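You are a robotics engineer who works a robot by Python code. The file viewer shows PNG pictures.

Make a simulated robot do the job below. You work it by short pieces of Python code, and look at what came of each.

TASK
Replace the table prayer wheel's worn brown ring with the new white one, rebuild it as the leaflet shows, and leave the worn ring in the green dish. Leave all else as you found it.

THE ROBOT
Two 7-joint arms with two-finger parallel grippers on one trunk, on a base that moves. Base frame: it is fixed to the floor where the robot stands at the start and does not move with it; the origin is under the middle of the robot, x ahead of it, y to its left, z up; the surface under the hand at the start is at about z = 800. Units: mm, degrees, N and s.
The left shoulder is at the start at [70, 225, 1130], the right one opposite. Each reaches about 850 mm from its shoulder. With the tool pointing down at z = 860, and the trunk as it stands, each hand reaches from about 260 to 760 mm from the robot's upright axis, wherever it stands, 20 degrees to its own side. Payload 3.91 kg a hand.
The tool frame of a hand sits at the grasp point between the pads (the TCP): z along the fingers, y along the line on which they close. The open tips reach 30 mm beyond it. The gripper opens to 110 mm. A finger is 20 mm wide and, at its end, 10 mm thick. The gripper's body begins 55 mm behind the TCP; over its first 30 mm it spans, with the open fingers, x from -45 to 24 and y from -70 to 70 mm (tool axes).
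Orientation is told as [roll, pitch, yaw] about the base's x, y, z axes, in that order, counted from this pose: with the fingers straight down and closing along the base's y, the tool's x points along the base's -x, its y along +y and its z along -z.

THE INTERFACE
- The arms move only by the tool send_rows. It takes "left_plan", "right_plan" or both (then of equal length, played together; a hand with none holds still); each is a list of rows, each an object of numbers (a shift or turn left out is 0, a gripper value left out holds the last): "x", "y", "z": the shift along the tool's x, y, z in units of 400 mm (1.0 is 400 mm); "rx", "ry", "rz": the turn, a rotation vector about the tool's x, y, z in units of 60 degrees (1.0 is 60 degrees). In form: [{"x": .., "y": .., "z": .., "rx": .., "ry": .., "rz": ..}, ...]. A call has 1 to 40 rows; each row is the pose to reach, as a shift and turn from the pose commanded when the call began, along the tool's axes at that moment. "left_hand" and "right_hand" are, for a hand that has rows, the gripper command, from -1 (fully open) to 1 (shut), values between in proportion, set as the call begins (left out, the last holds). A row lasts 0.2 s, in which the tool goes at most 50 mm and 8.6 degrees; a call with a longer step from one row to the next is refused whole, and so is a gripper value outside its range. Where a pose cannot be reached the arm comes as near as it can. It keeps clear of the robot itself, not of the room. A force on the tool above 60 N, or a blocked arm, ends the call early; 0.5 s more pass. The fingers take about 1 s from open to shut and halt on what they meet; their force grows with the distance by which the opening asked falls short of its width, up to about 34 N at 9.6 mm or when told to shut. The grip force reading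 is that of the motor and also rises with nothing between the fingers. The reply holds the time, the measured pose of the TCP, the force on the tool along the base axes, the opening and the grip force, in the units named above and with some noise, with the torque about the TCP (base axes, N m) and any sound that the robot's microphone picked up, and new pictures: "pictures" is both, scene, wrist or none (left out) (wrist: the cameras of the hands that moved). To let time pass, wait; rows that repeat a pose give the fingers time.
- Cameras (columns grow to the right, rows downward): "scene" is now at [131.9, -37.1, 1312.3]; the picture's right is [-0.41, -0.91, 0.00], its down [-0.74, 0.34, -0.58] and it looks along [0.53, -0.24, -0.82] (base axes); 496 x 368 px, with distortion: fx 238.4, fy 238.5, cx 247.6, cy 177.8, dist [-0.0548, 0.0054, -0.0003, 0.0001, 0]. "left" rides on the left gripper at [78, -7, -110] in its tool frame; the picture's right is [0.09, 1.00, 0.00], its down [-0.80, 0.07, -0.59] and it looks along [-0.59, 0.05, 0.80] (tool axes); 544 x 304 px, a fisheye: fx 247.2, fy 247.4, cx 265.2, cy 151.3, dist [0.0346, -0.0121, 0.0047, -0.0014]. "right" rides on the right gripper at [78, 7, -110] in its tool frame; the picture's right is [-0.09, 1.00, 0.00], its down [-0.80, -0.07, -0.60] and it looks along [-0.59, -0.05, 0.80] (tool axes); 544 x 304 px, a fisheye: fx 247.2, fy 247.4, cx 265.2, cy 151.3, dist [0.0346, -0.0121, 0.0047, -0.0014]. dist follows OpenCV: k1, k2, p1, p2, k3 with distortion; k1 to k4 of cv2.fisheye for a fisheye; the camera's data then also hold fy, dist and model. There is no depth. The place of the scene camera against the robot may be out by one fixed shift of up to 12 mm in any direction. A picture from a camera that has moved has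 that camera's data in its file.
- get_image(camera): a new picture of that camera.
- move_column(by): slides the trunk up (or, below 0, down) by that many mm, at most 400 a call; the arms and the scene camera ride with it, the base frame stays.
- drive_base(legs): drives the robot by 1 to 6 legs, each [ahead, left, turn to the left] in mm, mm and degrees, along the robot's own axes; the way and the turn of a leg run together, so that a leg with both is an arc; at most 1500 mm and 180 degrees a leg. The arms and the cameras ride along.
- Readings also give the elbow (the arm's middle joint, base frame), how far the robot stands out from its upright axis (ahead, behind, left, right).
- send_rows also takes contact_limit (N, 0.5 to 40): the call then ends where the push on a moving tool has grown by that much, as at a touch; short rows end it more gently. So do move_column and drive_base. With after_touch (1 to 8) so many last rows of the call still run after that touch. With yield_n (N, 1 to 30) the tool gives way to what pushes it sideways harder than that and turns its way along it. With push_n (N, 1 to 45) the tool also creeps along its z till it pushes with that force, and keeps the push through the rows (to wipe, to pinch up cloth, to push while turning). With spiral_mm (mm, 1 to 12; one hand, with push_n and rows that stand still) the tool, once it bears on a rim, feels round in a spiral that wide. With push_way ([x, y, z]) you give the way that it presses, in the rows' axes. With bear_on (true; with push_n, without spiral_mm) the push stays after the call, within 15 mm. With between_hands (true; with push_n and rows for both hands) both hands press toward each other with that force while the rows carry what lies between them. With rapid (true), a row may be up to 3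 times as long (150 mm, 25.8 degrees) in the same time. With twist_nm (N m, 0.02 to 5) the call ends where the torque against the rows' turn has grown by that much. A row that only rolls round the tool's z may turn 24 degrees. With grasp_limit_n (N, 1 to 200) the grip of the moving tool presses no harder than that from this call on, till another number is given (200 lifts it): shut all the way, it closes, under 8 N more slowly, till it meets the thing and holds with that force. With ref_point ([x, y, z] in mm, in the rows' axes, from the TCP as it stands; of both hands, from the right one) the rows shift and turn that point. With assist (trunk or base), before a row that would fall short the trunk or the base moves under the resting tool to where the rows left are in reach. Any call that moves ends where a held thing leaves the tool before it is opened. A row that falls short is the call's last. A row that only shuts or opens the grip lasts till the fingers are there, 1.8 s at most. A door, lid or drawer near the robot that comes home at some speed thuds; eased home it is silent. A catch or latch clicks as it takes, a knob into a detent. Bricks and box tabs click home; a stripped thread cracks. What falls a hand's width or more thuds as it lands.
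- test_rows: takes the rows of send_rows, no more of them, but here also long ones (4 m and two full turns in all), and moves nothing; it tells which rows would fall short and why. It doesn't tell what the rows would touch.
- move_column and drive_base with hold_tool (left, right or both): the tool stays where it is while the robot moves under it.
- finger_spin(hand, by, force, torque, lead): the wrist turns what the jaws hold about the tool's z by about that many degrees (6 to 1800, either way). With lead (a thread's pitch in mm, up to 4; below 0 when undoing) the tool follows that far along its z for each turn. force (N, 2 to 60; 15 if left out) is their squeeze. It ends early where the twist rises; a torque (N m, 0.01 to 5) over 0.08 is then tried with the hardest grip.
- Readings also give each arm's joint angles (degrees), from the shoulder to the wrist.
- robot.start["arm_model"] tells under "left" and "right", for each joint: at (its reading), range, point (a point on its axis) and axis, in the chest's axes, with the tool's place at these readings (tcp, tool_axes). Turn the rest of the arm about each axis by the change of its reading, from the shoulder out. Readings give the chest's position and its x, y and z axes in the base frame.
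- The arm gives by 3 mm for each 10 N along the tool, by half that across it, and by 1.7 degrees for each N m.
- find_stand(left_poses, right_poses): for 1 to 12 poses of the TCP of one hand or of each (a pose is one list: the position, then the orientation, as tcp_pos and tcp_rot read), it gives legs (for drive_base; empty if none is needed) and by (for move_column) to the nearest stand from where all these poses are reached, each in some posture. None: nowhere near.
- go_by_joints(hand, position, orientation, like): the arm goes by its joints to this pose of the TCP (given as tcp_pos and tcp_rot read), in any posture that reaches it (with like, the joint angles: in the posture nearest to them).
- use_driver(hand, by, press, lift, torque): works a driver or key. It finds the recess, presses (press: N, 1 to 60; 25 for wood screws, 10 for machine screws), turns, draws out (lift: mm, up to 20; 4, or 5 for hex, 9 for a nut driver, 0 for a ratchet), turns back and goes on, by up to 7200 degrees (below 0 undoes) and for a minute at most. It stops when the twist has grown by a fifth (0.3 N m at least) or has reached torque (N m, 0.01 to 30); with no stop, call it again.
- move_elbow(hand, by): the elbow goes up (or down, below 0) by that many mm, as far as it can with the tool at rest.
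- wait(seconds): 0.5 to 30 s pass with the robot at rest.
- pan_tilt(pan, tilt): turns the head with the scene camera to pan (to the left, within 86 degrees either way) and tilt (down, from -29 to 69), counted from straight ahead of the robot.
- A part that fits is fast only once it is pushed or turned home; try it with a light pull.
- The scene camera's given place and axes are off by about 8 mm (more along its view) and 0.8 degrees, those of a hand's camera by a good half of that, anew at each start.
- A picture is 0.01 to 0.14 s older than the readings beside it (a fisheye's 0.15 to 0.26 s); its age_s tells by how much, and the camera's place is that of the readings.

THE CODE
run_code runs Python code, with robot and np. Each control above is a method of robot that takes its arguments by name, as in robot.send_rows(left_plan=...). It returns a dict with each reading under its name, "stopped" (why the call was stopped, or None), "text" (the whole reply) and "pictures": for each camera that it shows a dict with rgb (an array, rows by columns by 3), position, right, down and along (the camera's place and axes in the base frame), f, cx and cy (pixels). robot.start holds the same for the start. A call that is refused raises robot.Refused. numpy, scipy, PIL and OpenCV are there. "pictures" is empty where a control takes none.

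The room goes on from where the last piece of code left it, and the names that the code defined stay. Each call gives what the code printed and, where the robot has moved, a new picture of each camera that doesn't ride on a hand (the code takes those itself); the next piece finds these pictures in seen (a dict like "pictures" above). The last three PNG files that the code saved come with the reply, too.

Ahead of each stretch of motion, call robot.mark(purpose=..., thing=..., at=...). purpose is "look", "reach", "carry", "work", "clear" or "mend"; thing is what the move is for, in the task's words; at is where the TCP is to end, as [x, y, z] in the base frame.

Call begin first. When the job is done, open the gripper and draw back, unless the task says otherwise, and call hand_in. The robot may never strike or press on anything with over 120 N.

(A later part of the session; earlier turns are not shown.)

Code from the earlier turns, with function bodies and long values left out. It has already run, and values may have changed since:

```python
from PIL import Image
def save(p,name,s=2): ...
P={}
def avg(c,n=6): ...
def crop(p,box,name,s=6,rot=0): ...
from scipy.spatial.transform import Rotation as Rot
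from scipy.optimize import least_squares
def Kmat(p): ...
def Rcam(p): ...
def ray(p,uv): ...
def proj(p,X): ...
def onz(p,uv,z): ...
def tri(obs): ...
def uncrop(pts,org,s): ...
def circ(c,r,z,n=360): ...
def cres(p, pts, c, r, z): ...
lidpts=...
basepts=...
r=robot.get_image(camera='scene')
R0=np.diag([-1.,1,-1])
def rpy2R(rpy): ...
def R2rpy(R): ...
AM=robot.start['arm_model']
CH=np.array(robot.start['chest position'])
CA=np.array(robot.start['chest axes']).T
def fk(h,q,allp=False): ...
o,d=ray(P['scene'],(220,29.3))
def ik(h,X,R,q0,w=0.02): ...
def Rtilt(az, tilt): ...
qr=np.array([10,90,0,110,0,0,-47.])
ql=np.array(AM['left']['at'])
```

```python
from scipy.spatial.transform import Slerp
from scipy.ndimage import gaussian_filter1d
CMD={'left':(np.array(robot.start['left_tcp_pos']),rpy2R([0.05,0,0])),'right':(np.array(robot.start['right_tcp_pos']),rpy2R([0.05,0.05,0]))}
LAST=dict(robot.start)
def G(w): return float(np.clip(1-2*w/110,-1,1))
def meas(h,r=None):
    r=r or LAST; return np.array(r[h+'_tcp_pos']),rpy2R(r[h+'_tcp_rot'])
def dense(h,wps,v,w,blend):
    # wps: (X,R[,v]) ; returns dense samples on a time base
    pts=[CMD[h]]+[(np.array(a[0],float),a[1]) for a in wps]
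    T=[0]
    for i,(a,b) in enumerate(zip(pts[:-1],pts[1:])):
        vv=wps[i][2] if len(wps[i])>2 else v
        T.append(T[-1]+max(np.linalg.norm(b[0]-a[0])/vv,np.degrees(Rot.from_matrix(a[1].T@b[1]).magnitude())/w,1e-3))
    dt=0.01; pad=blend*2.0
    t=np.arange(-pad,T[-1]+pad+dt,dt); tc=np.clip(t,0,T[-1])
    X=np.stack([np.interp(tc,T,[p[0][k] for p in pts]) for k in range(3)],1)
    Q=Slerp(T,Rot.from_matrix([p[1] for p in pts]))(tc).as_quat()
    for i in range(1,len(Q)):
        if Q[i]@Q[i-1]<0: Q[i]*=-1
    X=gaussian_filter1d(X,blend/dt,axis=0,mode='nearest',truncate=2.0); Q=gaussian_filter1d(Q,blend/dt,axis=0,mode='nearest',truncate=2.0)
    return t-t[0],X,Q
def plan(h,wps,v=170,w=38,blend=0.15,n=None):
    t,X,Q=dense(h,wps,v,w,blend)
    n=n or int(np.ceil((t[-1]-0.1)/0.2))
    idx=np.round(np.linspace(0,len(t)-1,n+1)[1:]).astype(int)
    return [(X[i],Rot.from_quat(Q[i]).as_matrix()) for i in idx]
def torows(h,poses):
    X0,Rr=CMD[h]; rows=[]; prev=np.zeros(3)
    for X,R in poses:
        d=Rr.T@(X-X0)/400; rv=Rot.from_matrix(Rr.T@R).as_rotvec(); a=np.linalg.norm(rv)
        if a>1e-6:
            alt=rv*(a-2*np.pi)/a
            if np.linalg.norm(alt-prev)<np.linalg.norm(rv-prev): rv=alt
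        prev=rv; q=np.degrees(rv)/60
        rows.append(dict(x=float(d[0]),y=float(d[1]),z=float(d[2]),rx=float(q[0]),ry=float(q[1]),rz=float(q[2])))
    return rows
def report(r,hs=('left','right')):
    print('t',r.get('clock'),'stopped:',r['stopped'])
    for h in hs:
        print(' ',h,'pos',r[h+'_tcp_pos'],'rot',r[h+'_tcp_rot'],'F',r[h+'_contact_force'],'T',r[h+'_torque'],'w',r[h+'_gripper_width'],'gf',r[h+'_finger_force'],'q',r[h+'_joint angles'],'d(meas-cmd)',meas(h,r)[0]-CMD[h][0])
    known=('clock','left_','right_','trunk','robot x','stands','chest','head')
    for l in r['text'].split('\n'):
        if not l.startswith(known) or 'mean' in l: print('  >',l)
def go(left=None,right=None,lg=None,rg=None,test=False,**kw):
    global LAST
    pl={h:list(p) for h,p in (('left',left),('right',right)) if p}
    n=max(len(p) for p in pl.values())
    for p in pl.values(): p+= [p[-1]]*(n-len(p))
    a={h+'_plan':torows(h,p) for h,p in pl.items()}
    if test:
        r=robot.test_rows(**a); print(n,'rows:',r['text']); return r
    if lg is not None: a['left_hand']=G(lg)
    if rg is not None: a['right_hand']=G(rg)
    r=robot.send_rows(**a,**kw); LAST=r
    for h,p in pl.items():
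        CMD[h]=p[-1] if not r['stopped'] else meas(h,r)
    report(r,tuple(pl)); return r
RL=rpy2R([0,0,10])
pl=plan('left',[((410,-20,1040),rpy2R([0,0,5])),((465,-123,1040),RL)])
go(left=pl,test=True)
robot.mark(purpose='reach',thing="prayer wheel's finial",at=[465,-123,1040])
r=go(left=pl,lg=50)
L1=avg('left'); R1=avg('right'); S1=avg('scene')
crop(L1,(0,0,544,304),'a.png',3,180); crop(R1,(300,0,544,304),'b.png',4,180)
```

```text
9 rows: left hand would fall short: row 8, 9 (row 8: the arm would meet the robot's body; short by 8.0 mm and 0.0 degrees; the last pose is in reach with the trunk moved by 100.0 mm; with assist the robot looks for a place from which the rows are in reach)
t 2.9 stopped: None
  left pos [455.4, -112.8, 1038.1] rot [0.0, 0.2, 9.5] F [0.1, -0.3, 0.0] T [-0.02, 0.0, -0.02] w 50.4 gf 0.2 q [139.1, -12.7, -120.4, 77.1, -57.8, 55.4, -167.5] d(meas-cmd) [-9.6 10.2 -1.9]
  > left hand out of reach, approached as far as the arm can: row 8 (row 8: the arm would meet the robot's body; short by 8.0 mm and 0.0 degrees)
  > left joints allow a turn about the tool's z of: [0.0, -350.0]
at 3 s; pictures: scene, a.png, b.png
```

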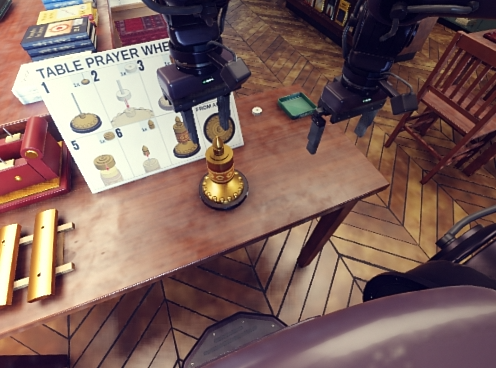

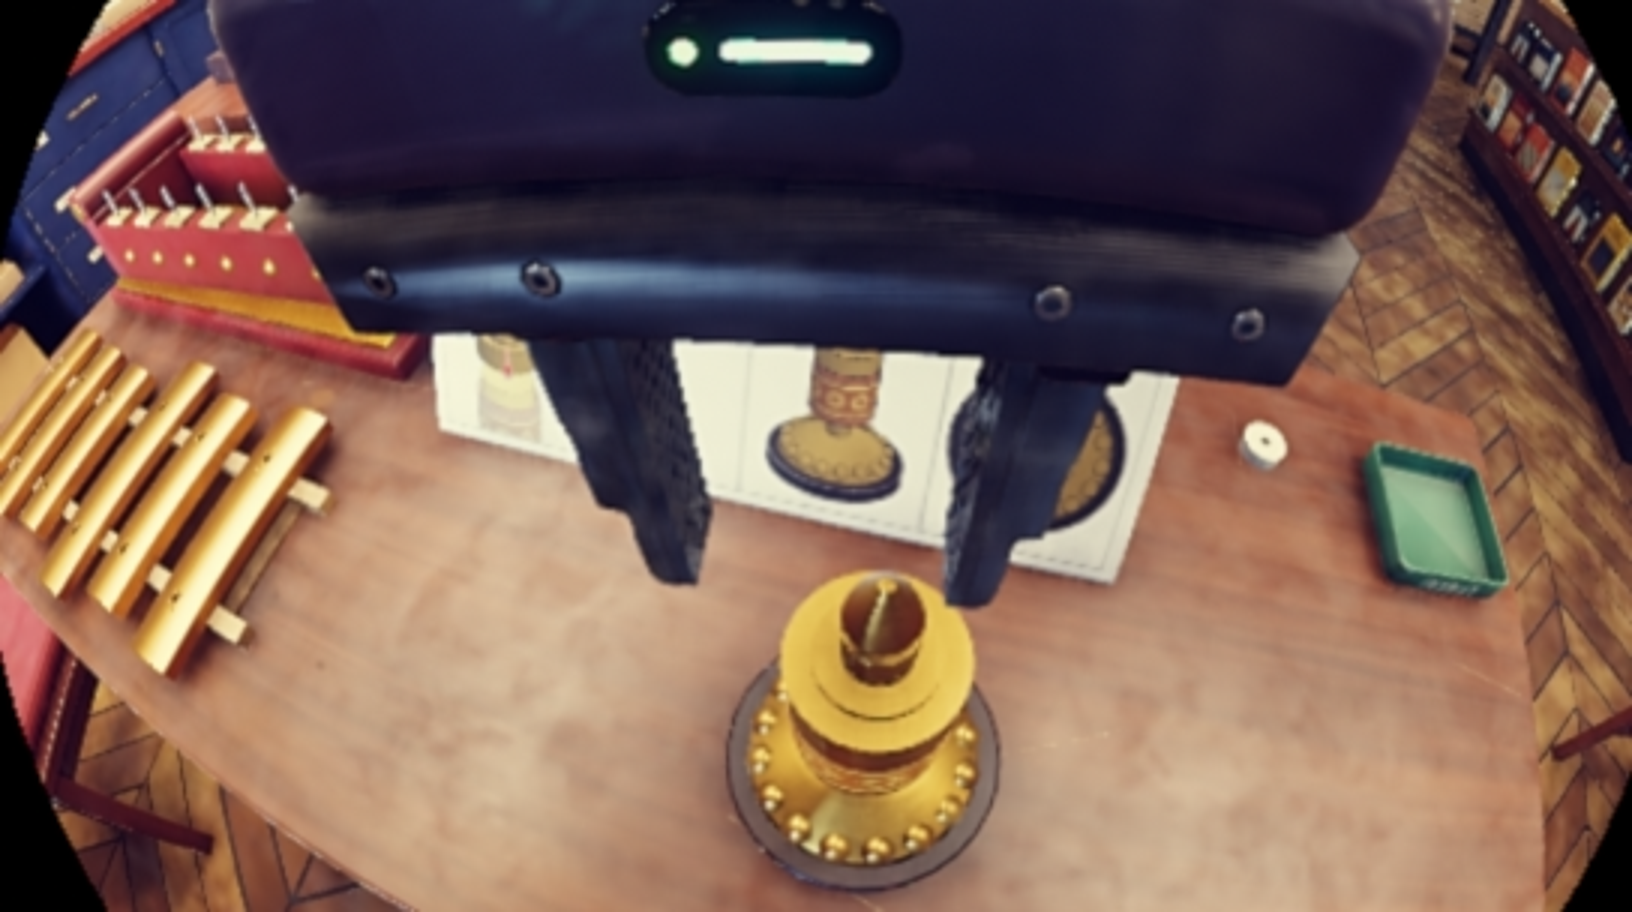

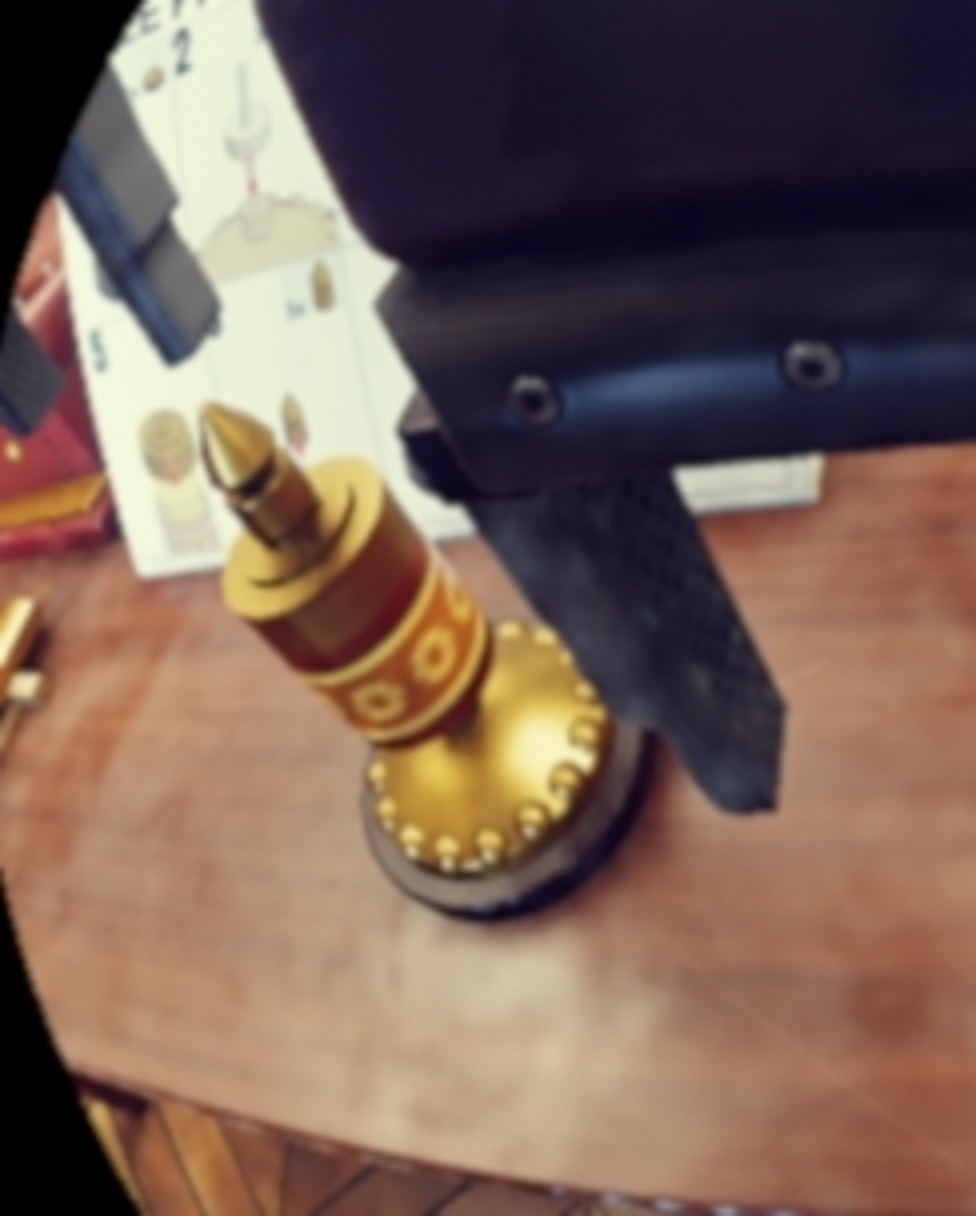

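```python
S1=avg('scene',12)
crop(S1,(30,50,200,200),'a.png',8)
crop(L1,(205,0,310,125),'b.png',9,180)
CMD['left']=meas('left')
for yaw in (10,30,60):
    for z in (975,1020):
        print(yaw,z,end=' '); go(left=plan('left',[((465,-123,z),rpy2R([0,0,yaw]))]),test=True)
print(LAST['left_elbow'],LAST['chest position'])
```

```text
10 975 5 rows: every row is in reach
10 1020 4 rows: left hand would fall short: row 2, 3, 4 (row 2: the arm would meet the robot's body; short by 8.0 mm and 0.0 degrees; the last pose is in reach with the trunk moved by 50.0 mm; with assist the robot looks for a place from which the rows are in reach)
30 975 6 rows: every row is in reach
30 1020 6 rows: every row is in reach
60 975 10 rows: every row is in reach
60 1020 10 rows: every row is in reach
[270.9, 144.4, 1343.0] [3.8, -2.9, 1130.2]
at 3 s; pictures: scene, a.png, b.png
```

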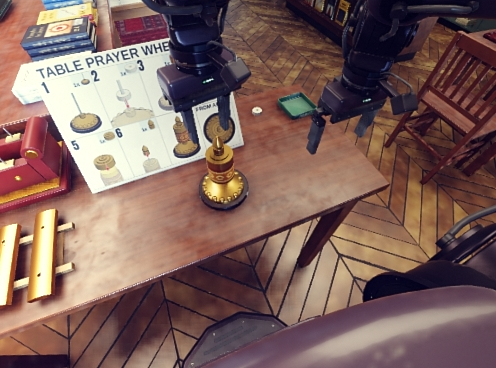

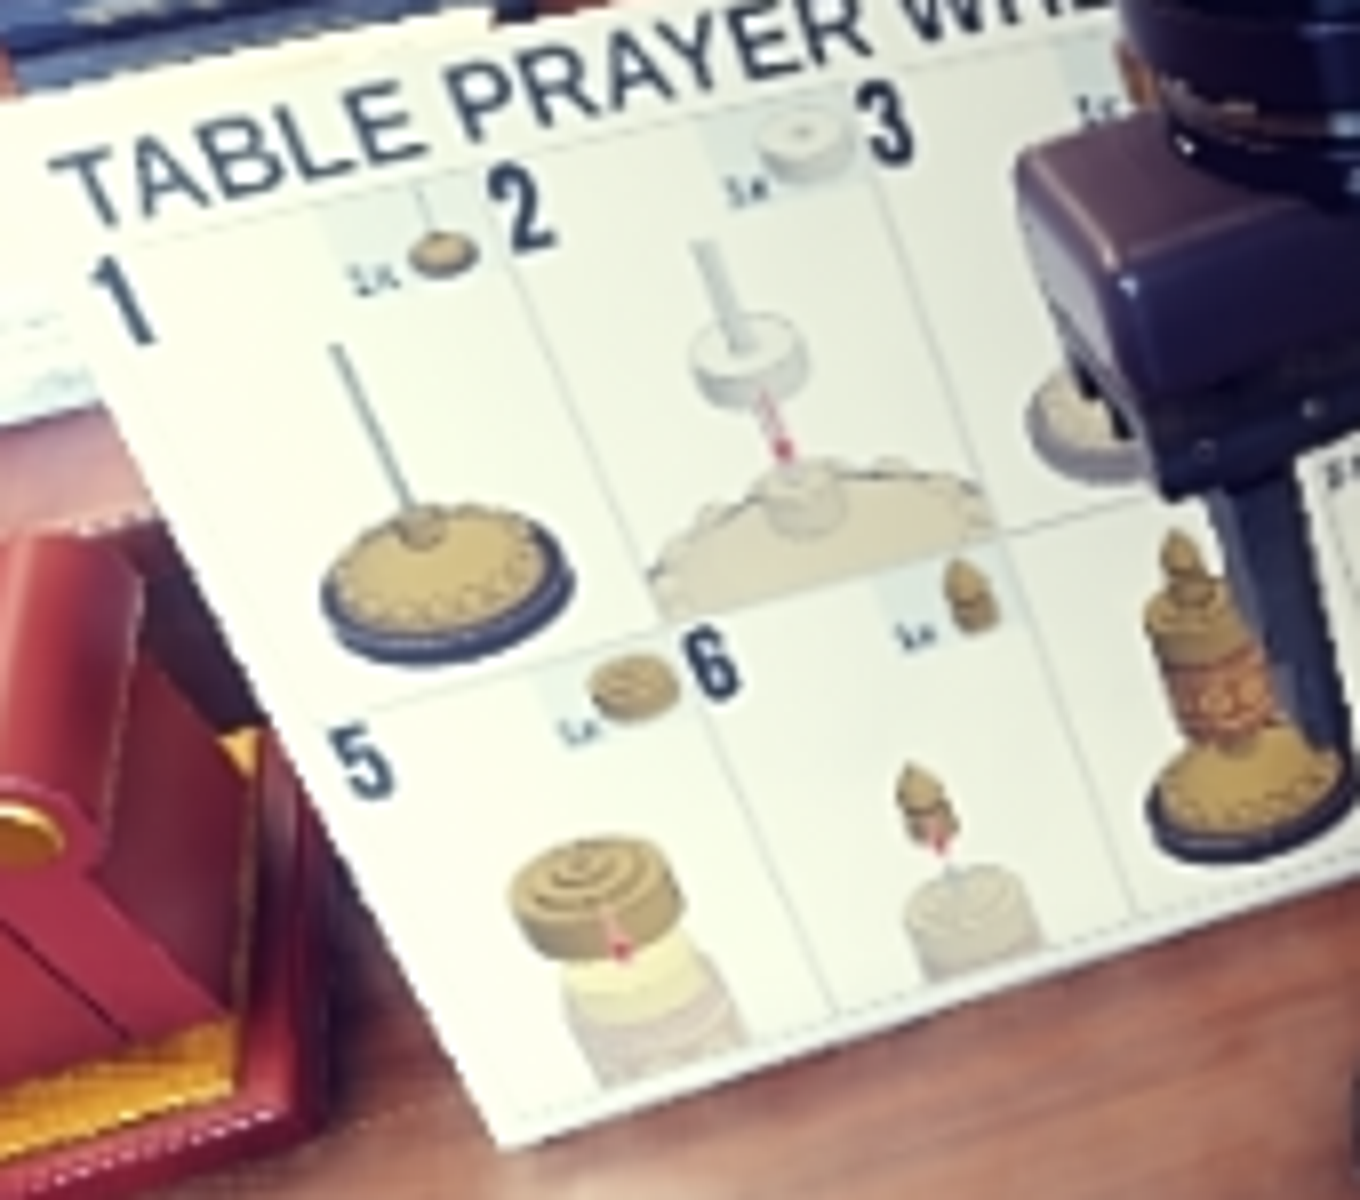

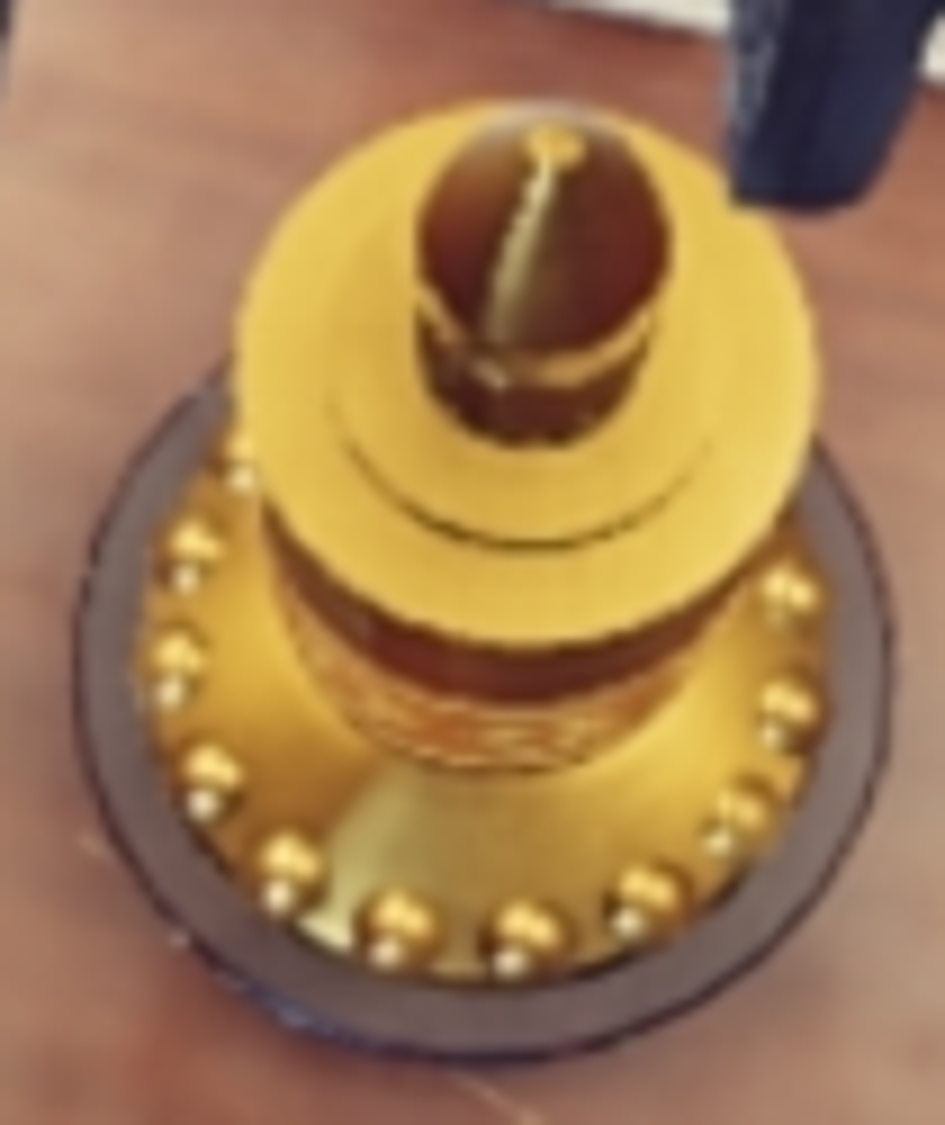

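```python
from PIL import ImageDraw
def toolcam(h,p):
    s=-1 if h=='left' else 1
    return p
def camrel(p,X,R):
    return R.T@(np.array(p['position'])-X), R.T@Rcam(p)
XL0,RL0=meas('left',robot.start); XR0,RR0=meas('right',robot.start)
XL1,RL1=meas('left')
np.set_printoptions(precision=3)
print(camrel(P['left'],XL0,RL0),camrel(L1,XL1,RL1),camrel(P['right'],XR0,RR0))
np.set_printoptions(precision=1)
def overlay(p,box,s,curves=(),pts=(),rot=0,gamma=1.0):
    a=(255*(p['rgb']/255.)**gamma).astype(np.uint8)
    im=Image.fromarray(a).crop(box); im=im.resize((im.width*s,im.height*s),Image.BICUBIC); d=ImageDraw.Draw(im)
    f=lambda X:(proj(p,X)-np.array(box[:2])+0.5)*s-0.5
    for c in curves: d.line([tuple(q) for q in f(c)],fill=(0,255,255),width=1)
    for q in (f(pts) if len(pts) else []): d.ellipse([q[0]-2,q[1]-2,q[0]+2,q[1]+2],fill=(0,255,0))
    return im.rotate(rot,expand=True) if rot else im
def padlines(X,R,w):
    out=[]
    for sg in (-1,1):
        c=np.array([[10,sg*w/2,-20],[10,sg*w/2,30],[-10,sg*w/2,30],[-10,sg*w/2,-20]])
        c=np.concatenate([np.linspace(a,b,10) for a,b in zip(c[:-1],c[1:])])
        out.append(X+c@R.T)
    return out
def stack(ims,name,ax=1):
    W=sum(i.width for i in ims) if ax else max(i.width for i in ims); H=max(i.height for i in ims) if ax else sum(i.height for i in ims)
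    o=Image.new('RGB',(W,H)); k=0
    for i in ims: o.paste(i,(k,0) if ax else (0,k)); k+=i.width if ax else i.height
    o.save(name)
overlay(L1,(190,90,370,200),8,padlines(XL1,RL1,50.4),gamma=0.6).save('a.png')
overlay(P['left'],(130,85,410,200),5,padlines(XL0,RL0,110),gamma=0.6).save('b.png')
overlay(P['right'],(130,85,410,200),5,padlines(XR0,RR0,110),gamma=0.6).save('c.png')
```

```text
(array([  79.   ,   -5.708, -109.91 ]), array([[ 0.089, -0.802, -0.59 ],
       [ 0.996,  0.072,  0.052],
       [ 0.001, -0.593,  0.806]])) (array([  77.147,   -6.114, -110.131]), array([[ 0.088, -0.8  , -0.593],
       [ 0.996,  0.071,  0.052],
       [ 0.   , -0.595,  0.804]])) (array([  77.696,    6.196, -112.054]), array([[-0.088, -0.801, -0.592],
       [ 0.996, -0.07 , -0.053],
       [ 0.001, -0.595,  0.804]]))
at 3 s; pictures: a.png, b.png, c.png
```

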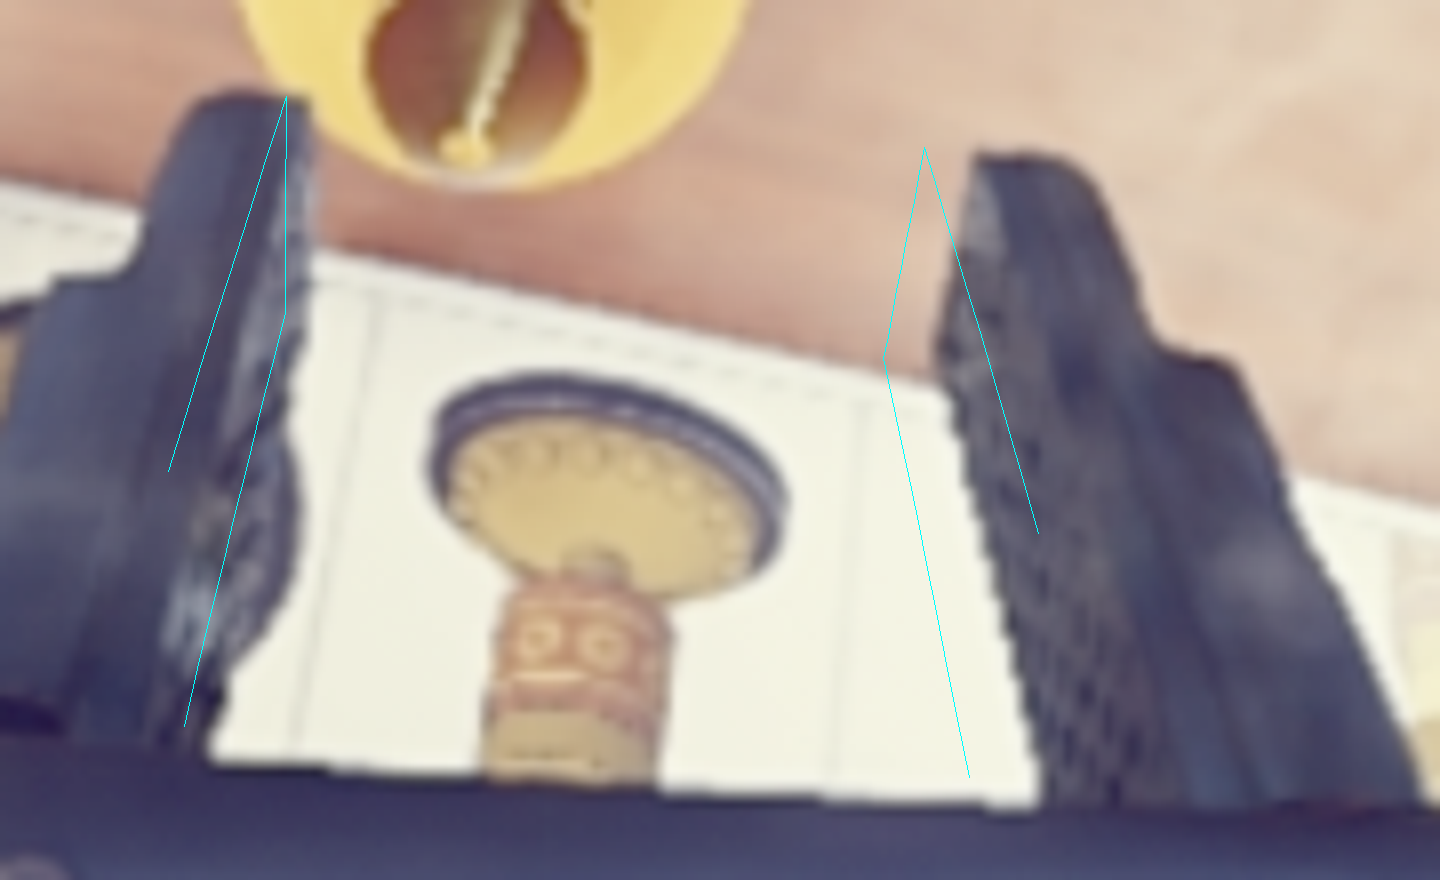

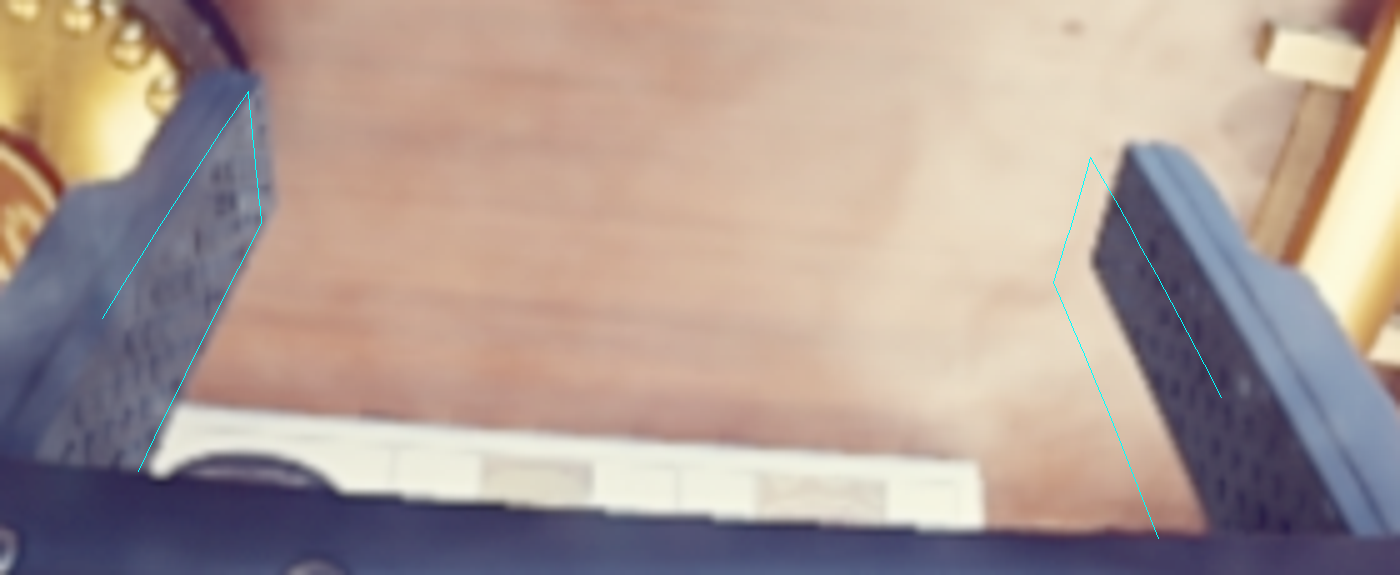

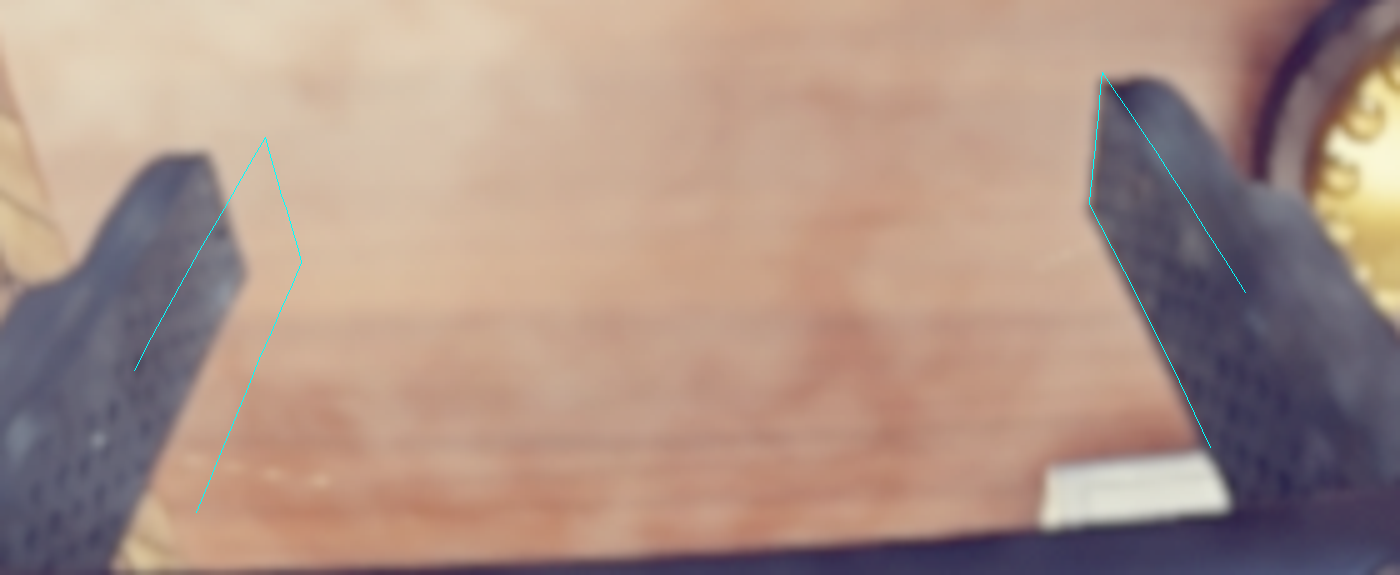

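```python
np.set_printoptions(precision=2)
print(np.array([robot.get_image(camera='left')['pictures']['left']['position'] for i in range(5)]))
def nomcam(h):
    p=P[h]; X,R=(XL0,RL0) if h=='left' else (XR0,RR0)
    return np.array([78,-7 if h=='left' else 7,-110.]), R.T@Rcam(p)
NOM={h:nomcam(h) for h in('left','right')}
def mk(p,pos,Rc):
    q=dict(p); q['position']=pos; q['right'],q['down'],q['along']=Rc.T; return q
def tcam(h,x): return mk(P[h],NOM[h][0]+x[:3],Rot.from_rotvec(np.radians(x[3:6])).as_matrix()@NOM[h][1])
def corners(w): return np.array([[10,-w/2,30],[-10,-w/2,30],[10,w/2,30],[-10,w/2,30.]])
FO={'left':[(corners(50.4),uncrop([(310,98),(312,310),(974,156),(936,360)],(190,90),8)),(corners(110),uncrop([(260,75),(275,205),(1127,145),(1092,263)],(130,85),5))],
    'right':[(corners(110),uncrop([(208,155),(246,272),(1102,82),(1090,205)],(130,85),5))]}
CAL={}
for h in FO:
    f=lambda x:np.r_[np.concatenate([(proj(tcam(h,x),a)-b).ravel() for a,b in FO[h]])/0.6,x[:3]/3,x[3:]/0.35]
    s=least_squares(f,np.zeros(6)); CAL[h]=s.x; print(h,s.x,s.fun[:-6]*0.6)
```

```text
[[ 380.7 -131.5 1148.5]
 [ 380.7 -131.5 1148.5]
 [ 380.7 -131.5 1148.5]
 [ 380.7 -131.5 1148.5]
 [ 380.7 -131.5 1148.5]]
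left [-2.79 -1.52  3.75  0.05 -0.3   0.16] [ 0.79 -0.52  0.26  0.88 -0.32 -1.17 -1.09  0.34  0.3  -0.68 -0.04  0.82
  0.45 -0.8  -0.46  1.32]
right [-4.22  2.24  8.28 -0.22 -0.26  0.01] [ 0.06 -1.49  0.89  1.37 -0.23 -1.69 -0.6   1.95]
at 3 s; pictures: none, as the robot has not moved
```

```python
def tool_of(p,h):
    R=Rcam(p)@NOM[h][1].T; return np.array(p['position'])-R@NOM[h][0],R
def fix(p,h):
    X,R=tool_of(p,h); x=CAL[h]
    return mk(p,X+R@(NOM[h][0]+x[:3]),R@Rot.from_rotvec(np.radians(x[3:6])).as_matrix()@NOM[h][1])
def unrot(pts,box,s):  # points picked in a crop turned by 180
    W,H=(box[2]-box[0])*s,(box[3]-box[1])*s
    return uncrop([(W-1-u,H-1-v) for u,v in pts],box[:2],s)
bx=(205,0,310,125)
lidpts['L1']=unrot([(237,360),(270,230),(350,148),(440,107),(700,157),(785,250),(820,380),(790,500),(700,597),(540,645),(400,620),(290,530)],bx,9)
basepts['L1']=unrot([(80,660),(110,510),(190,405),(830,465),(885,640),(850,820),(720,975),(500,1048),(300,1003),(140,865)],bx,9)
CM={'left':fix(P['left'],'left'),'right':fix(P['right'],'right'),'L1':fix(L1,'left')}
for nm,pts,x0 in [('lid',lidpts,[464,-122,27,930]),('base',basepts,[464,-122,60,810])]:
    for cs in (['L1','right','left'],['L1','left'],['L1','right']):
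        s=least_squares(lambda x:np.concatenate([cres(CM[c],pts[c],x[:2],x[2],x[3]) for c in cs]),x0)
        print(nm,cs,s.x,np.std(s.fun))
tipL1=unrot([(553,146)],bx,9)[0]
print(tri([(CM['L1'],tipL1),(CM['right'],(491.8,202.3)),(CM['left'],(82.5,188.3))]))
print(tool_of(L1,'left')[0],XL1)
print('ring',tri([(CM['L1'],(543.5-1265/3,303.5-441/3)),(P['scene'],(256.8,109.6))]),onz(CM['L1'],(543.5-1265/3,303.5-441/3),812))
```

```text
lid ['L1', 'right', 'left'] [ 465.59 -125.46   29.18  936.96] 0.716236308419475
lid ['L1', 'left'] [ 464.85 -125.18   29.07  937.42] 0.36121371134860614
lid ['L1', 'right'] [ 465.63 -125.44   29.23  936.96] 0.7850394562184455
base ['L1', 'right', 'left'] [ 466.66 -125.73   60.88  812.43] 0.5902843907270596
base ['L1', 'left'] [ 465.88 -125.4    60.53  813.74] 0.5458303435640195
base ['L1', 'right'] [ 467.45 -125.12   60.96  811.1 ] 0.4319781776122165
(array([ 466.99, -125.25,  983.79]), [1.8, 2.5, 0.8])
[ 456.45 -111.67 1038.49] [ 455.4 -112.8 1038.1]
ring (array([ 746.  , -356.2 ,  763.87]), [5.1, 5.1]) [ 703.56 -333.01  812.  ]
at 3 s; pictures: none, as the robot has not moved
```

```python
AX=np.array([465.3,-125.3])
c2=np.array([466.3,-125.0])
a=overlay(CM['right'],(415,110,505,215),10,[circ(c2,29.1,937),circ(c2,19,940),circ(c2,9,942),circ(c2,9,958),circ(c2,10,965),circ(c2,2,984),circ(c2,29.1,917),circ(c2,27,870)],rot=180)
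b=overlay(CM['left'],(70,100,150,200),10,[circ(AX,29.1,937),circ(AX,19,940),circ(AX,9,942),circ(AX,9,958),circ(AX,10,965),circ(AX,2,984),circ(AX,29.1,917),circ(AX,27,870)],rot=180)
stack([a,b],'a.png')
overlay(CM['L1'],(215,45,285,125),12,[circ(AX,29.1,937),circ(AX,19,940),circ(AX,9,942),circ(AX,9,958),circ(AX,10,965),circ(AX,2,984)],rot=180).save('b.png')
```

```text
at 3 s; pictures: a.png, b.png
```

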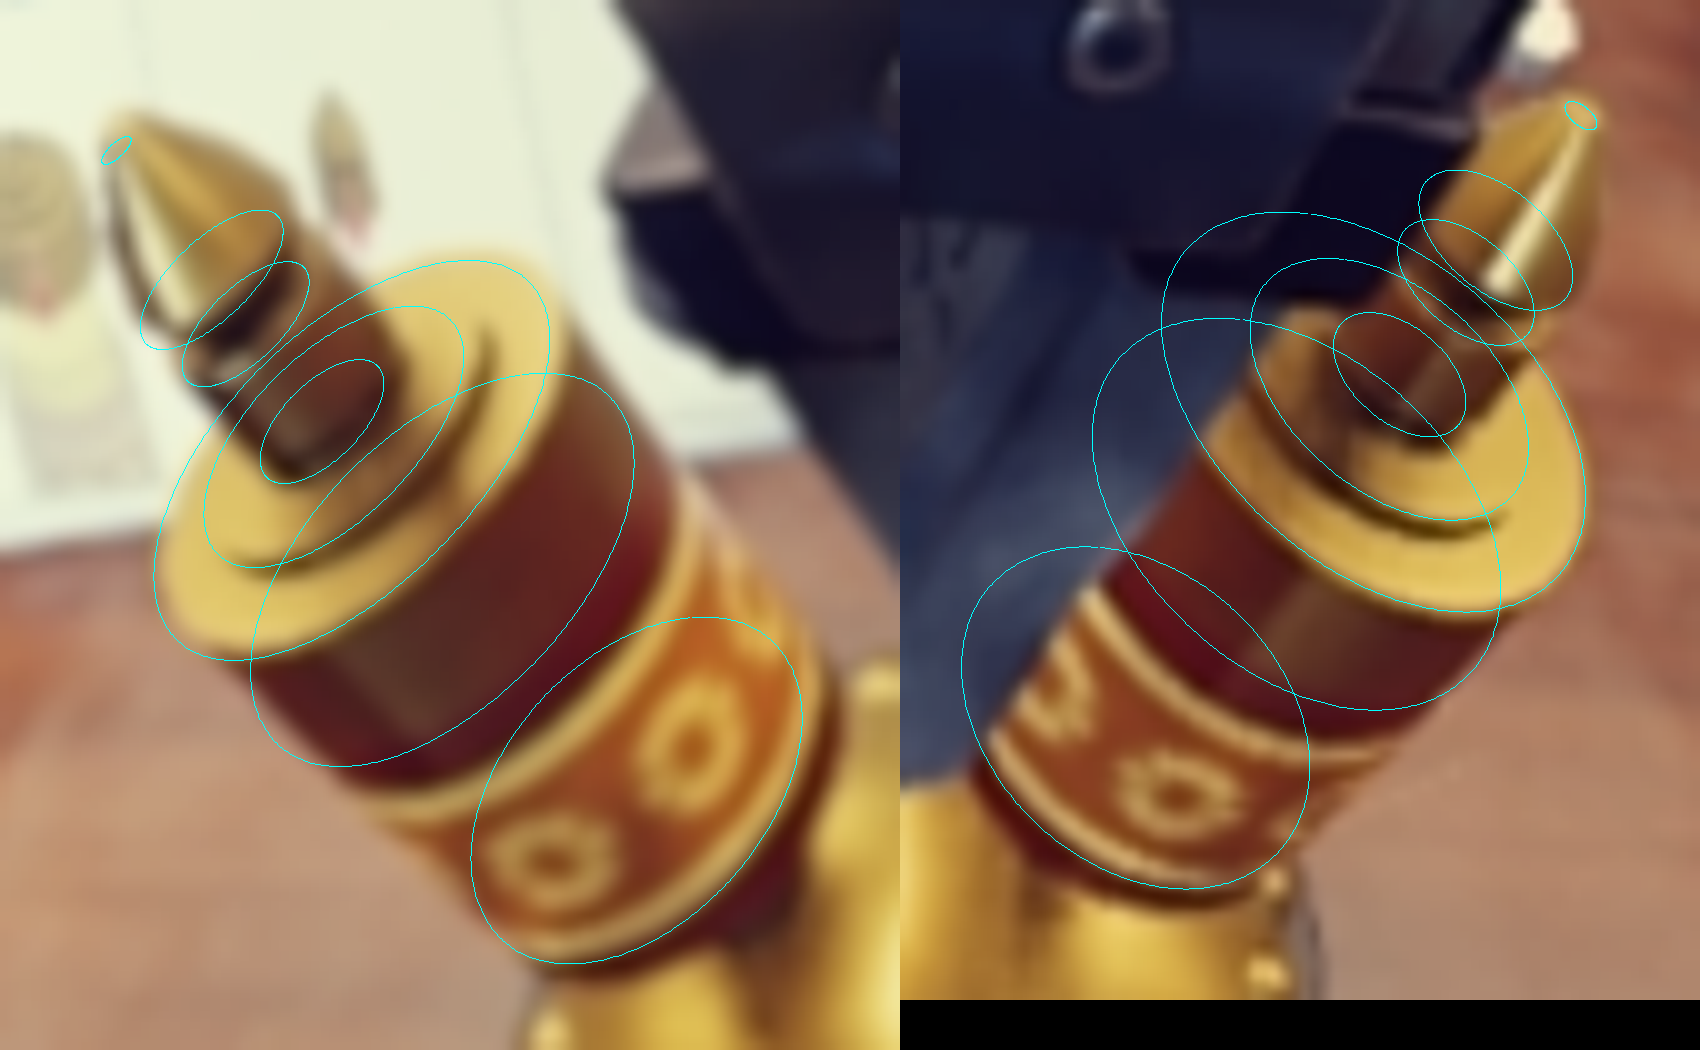

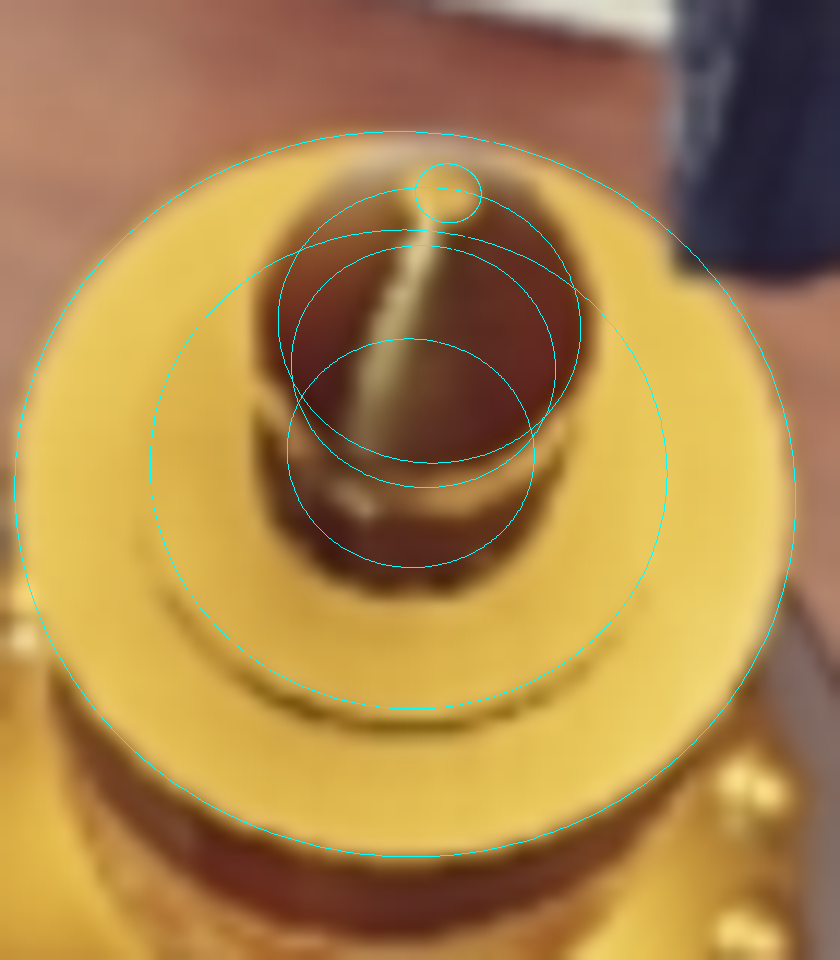

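```python
def ok(**k):
    r=go(test=True,**k); return 'every row is in reach' in r['text'] and 'fall short' not in r['text']
CMD['left']=(np.array([455.9,-112.2,1038.3]),rpy2R([0,0.1,9.6]))
RL=rpy2R([0,0,35])
pl=plan('left',[((464,-123,1018),rpy2R([0,0,30])),((465.3,-125.3,995),RL,60)])
if ok(left=pl):
    robot.mark(purpose='reach',thing="prayer wheel's finial",at=[465.3,-125.3,976])
    r=go(left=pl)
    L2=fix(avg('left'),'left'); R2=fix(avg('right'),'right')
    print(tool_of(avg('left',1),'left')[0])
    overlay(L2,(190,50,370,200),7,[circ(AX,29.1,937),circ(AX,11,942),circ(AX,11,965),circ(AX,2,984)],rot=180).save('a.png')
    X,R=CMD['left']
    overlay(R2,(415,110,544,260),7,[circ(AX,29.1,937)]+padlines(X,R,50),rot=180).save('b.png')
```

```text
8 rows: every row is in reach
t 4.9 stopped: None
  left pos [466.8, -127.1, 996.7] rot [0.0, -0.2, 34.7] F [-0.8, 0.0, -0.2] T [0.01, 0.03, -0.01] w 50.4 gf 0.0 q [128.9, -15.0, -116.4, 71.1, -66.6, 46.9, -148.1] d(meas-cmd) [ 1.5 -1.8  1.7]
  > left joints allow a turn about the tool's z of: [10.0, -330.0]
[ 466.34 -125.5   997.82]
at 5 s; pictures: scene, a.png, b.png
```

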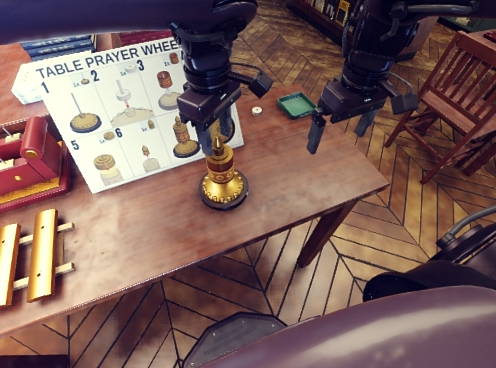

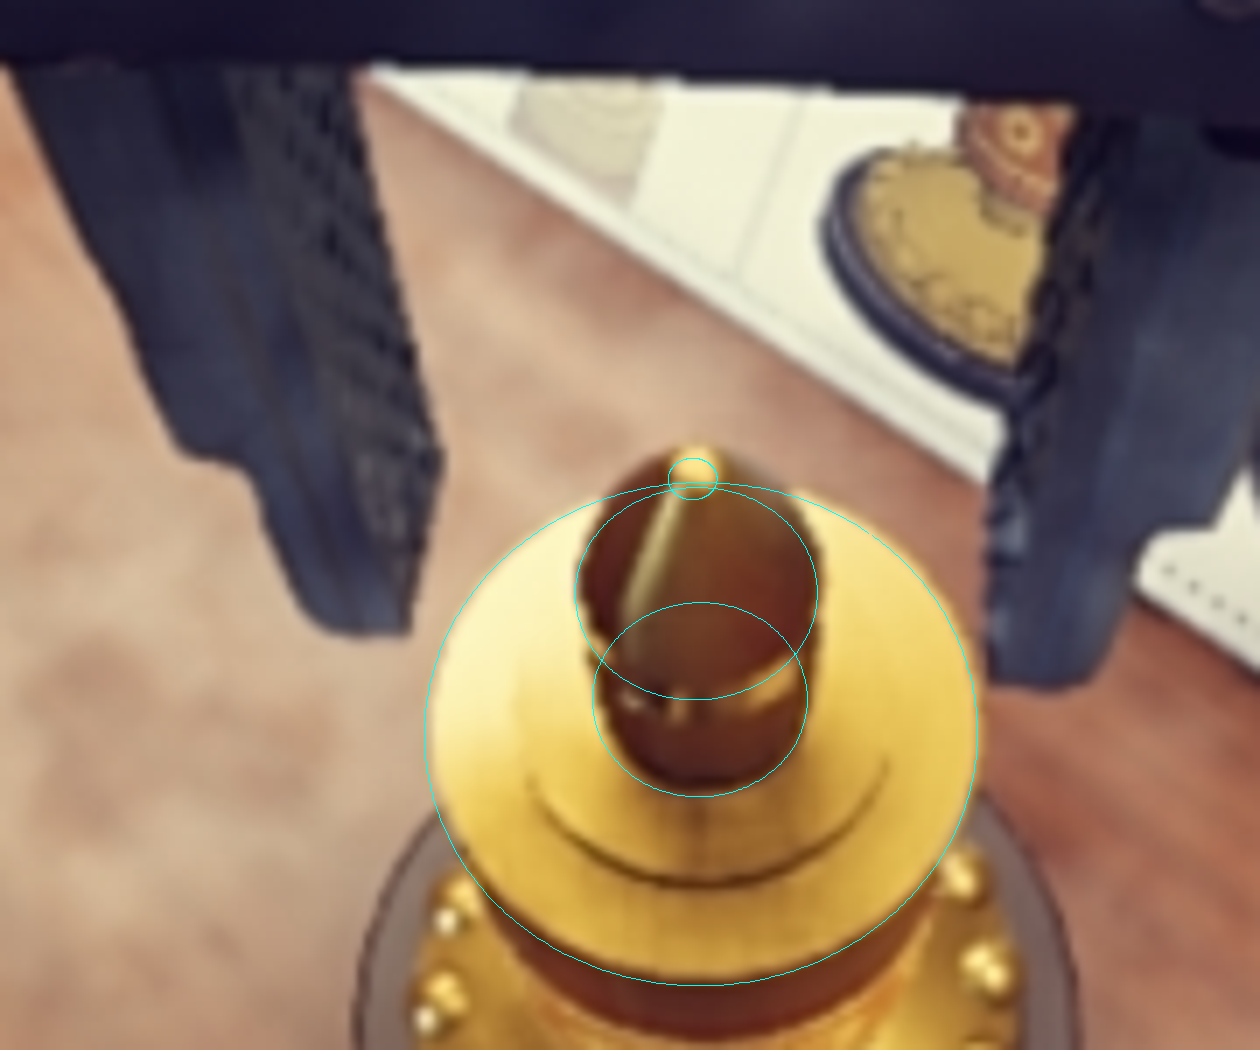

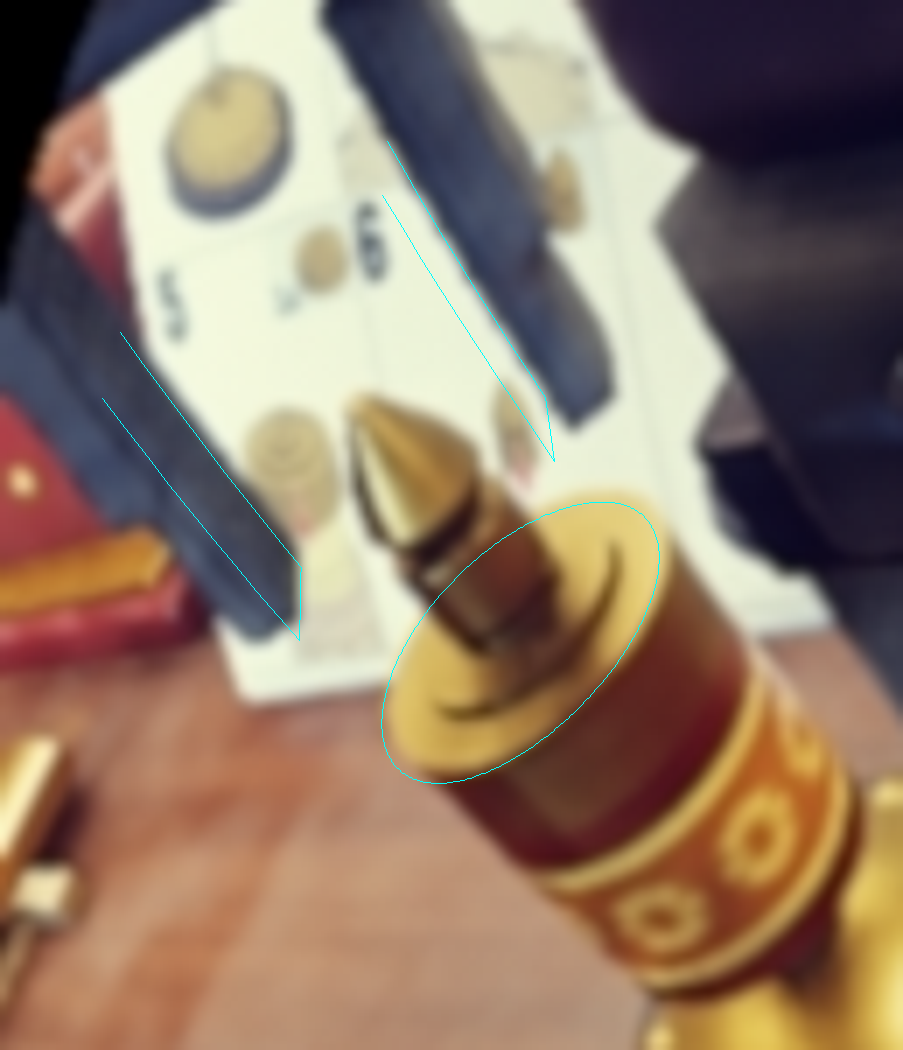

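```python
XF=np.array([465.0,-125.0,974.5])
pl=plan('left',[(XF,RL)],v=50)
r=go(left=pl,contact_limit=8)
if not r['stopped']:
    r=go(left=[CMD['left']],lg=0)
    L3r=avg('left'); L3=fix(L3r,'left'); R3=fix(avg('right'),'right')
    print(tool_of(L3r,'left')[0])
    overlay(L3,(190,50,370,200),6,rot=180).save('a.png')
    overlay(R3,(370,60,544,260),5,rot=180).save('b.png')
```

```text
t 6.3 stopped: None
  left pos [465.9, -125.1, 978.0] rot [0.0, -0.2, 34.7] F [0.4, -0.2, 0.3] T [-0.02, 0.02, 0.0] w 50.4 gf 0.0 q [126.8, -14.7, -116.7, 72.4, -65.3, 44.4, -146.9] d(meas-cmd) [ 0.9 -0.1  3.5]
  > left joints allow a turn about the tool's z of: [30.0, -330.0]
t 7.4 stopped: None
  left pos [466.2, -125.0, 977.8] rot [0.1, -0.3, 34.9] F [1.2, -1.5, -0.7] T [0.02, 0.02, 0.02] w 21.8 gf 33.7 q [126.8, -14.6, -116.7, 72.5, -65.3, 44.2, -146.6] d(meas-cmd) [1.2 0.  3.3]
  > left_mean force: [0.22, -0.2, 0.19]
  > right_mean force: [0.16, 0.13, 0.17]
  > left joints allow a turn about the tool's z of: [30.0, -330.0]
[ 467.19 -123.12  976.77]
at 7 s; pictures: scene, a.png, b.png
```

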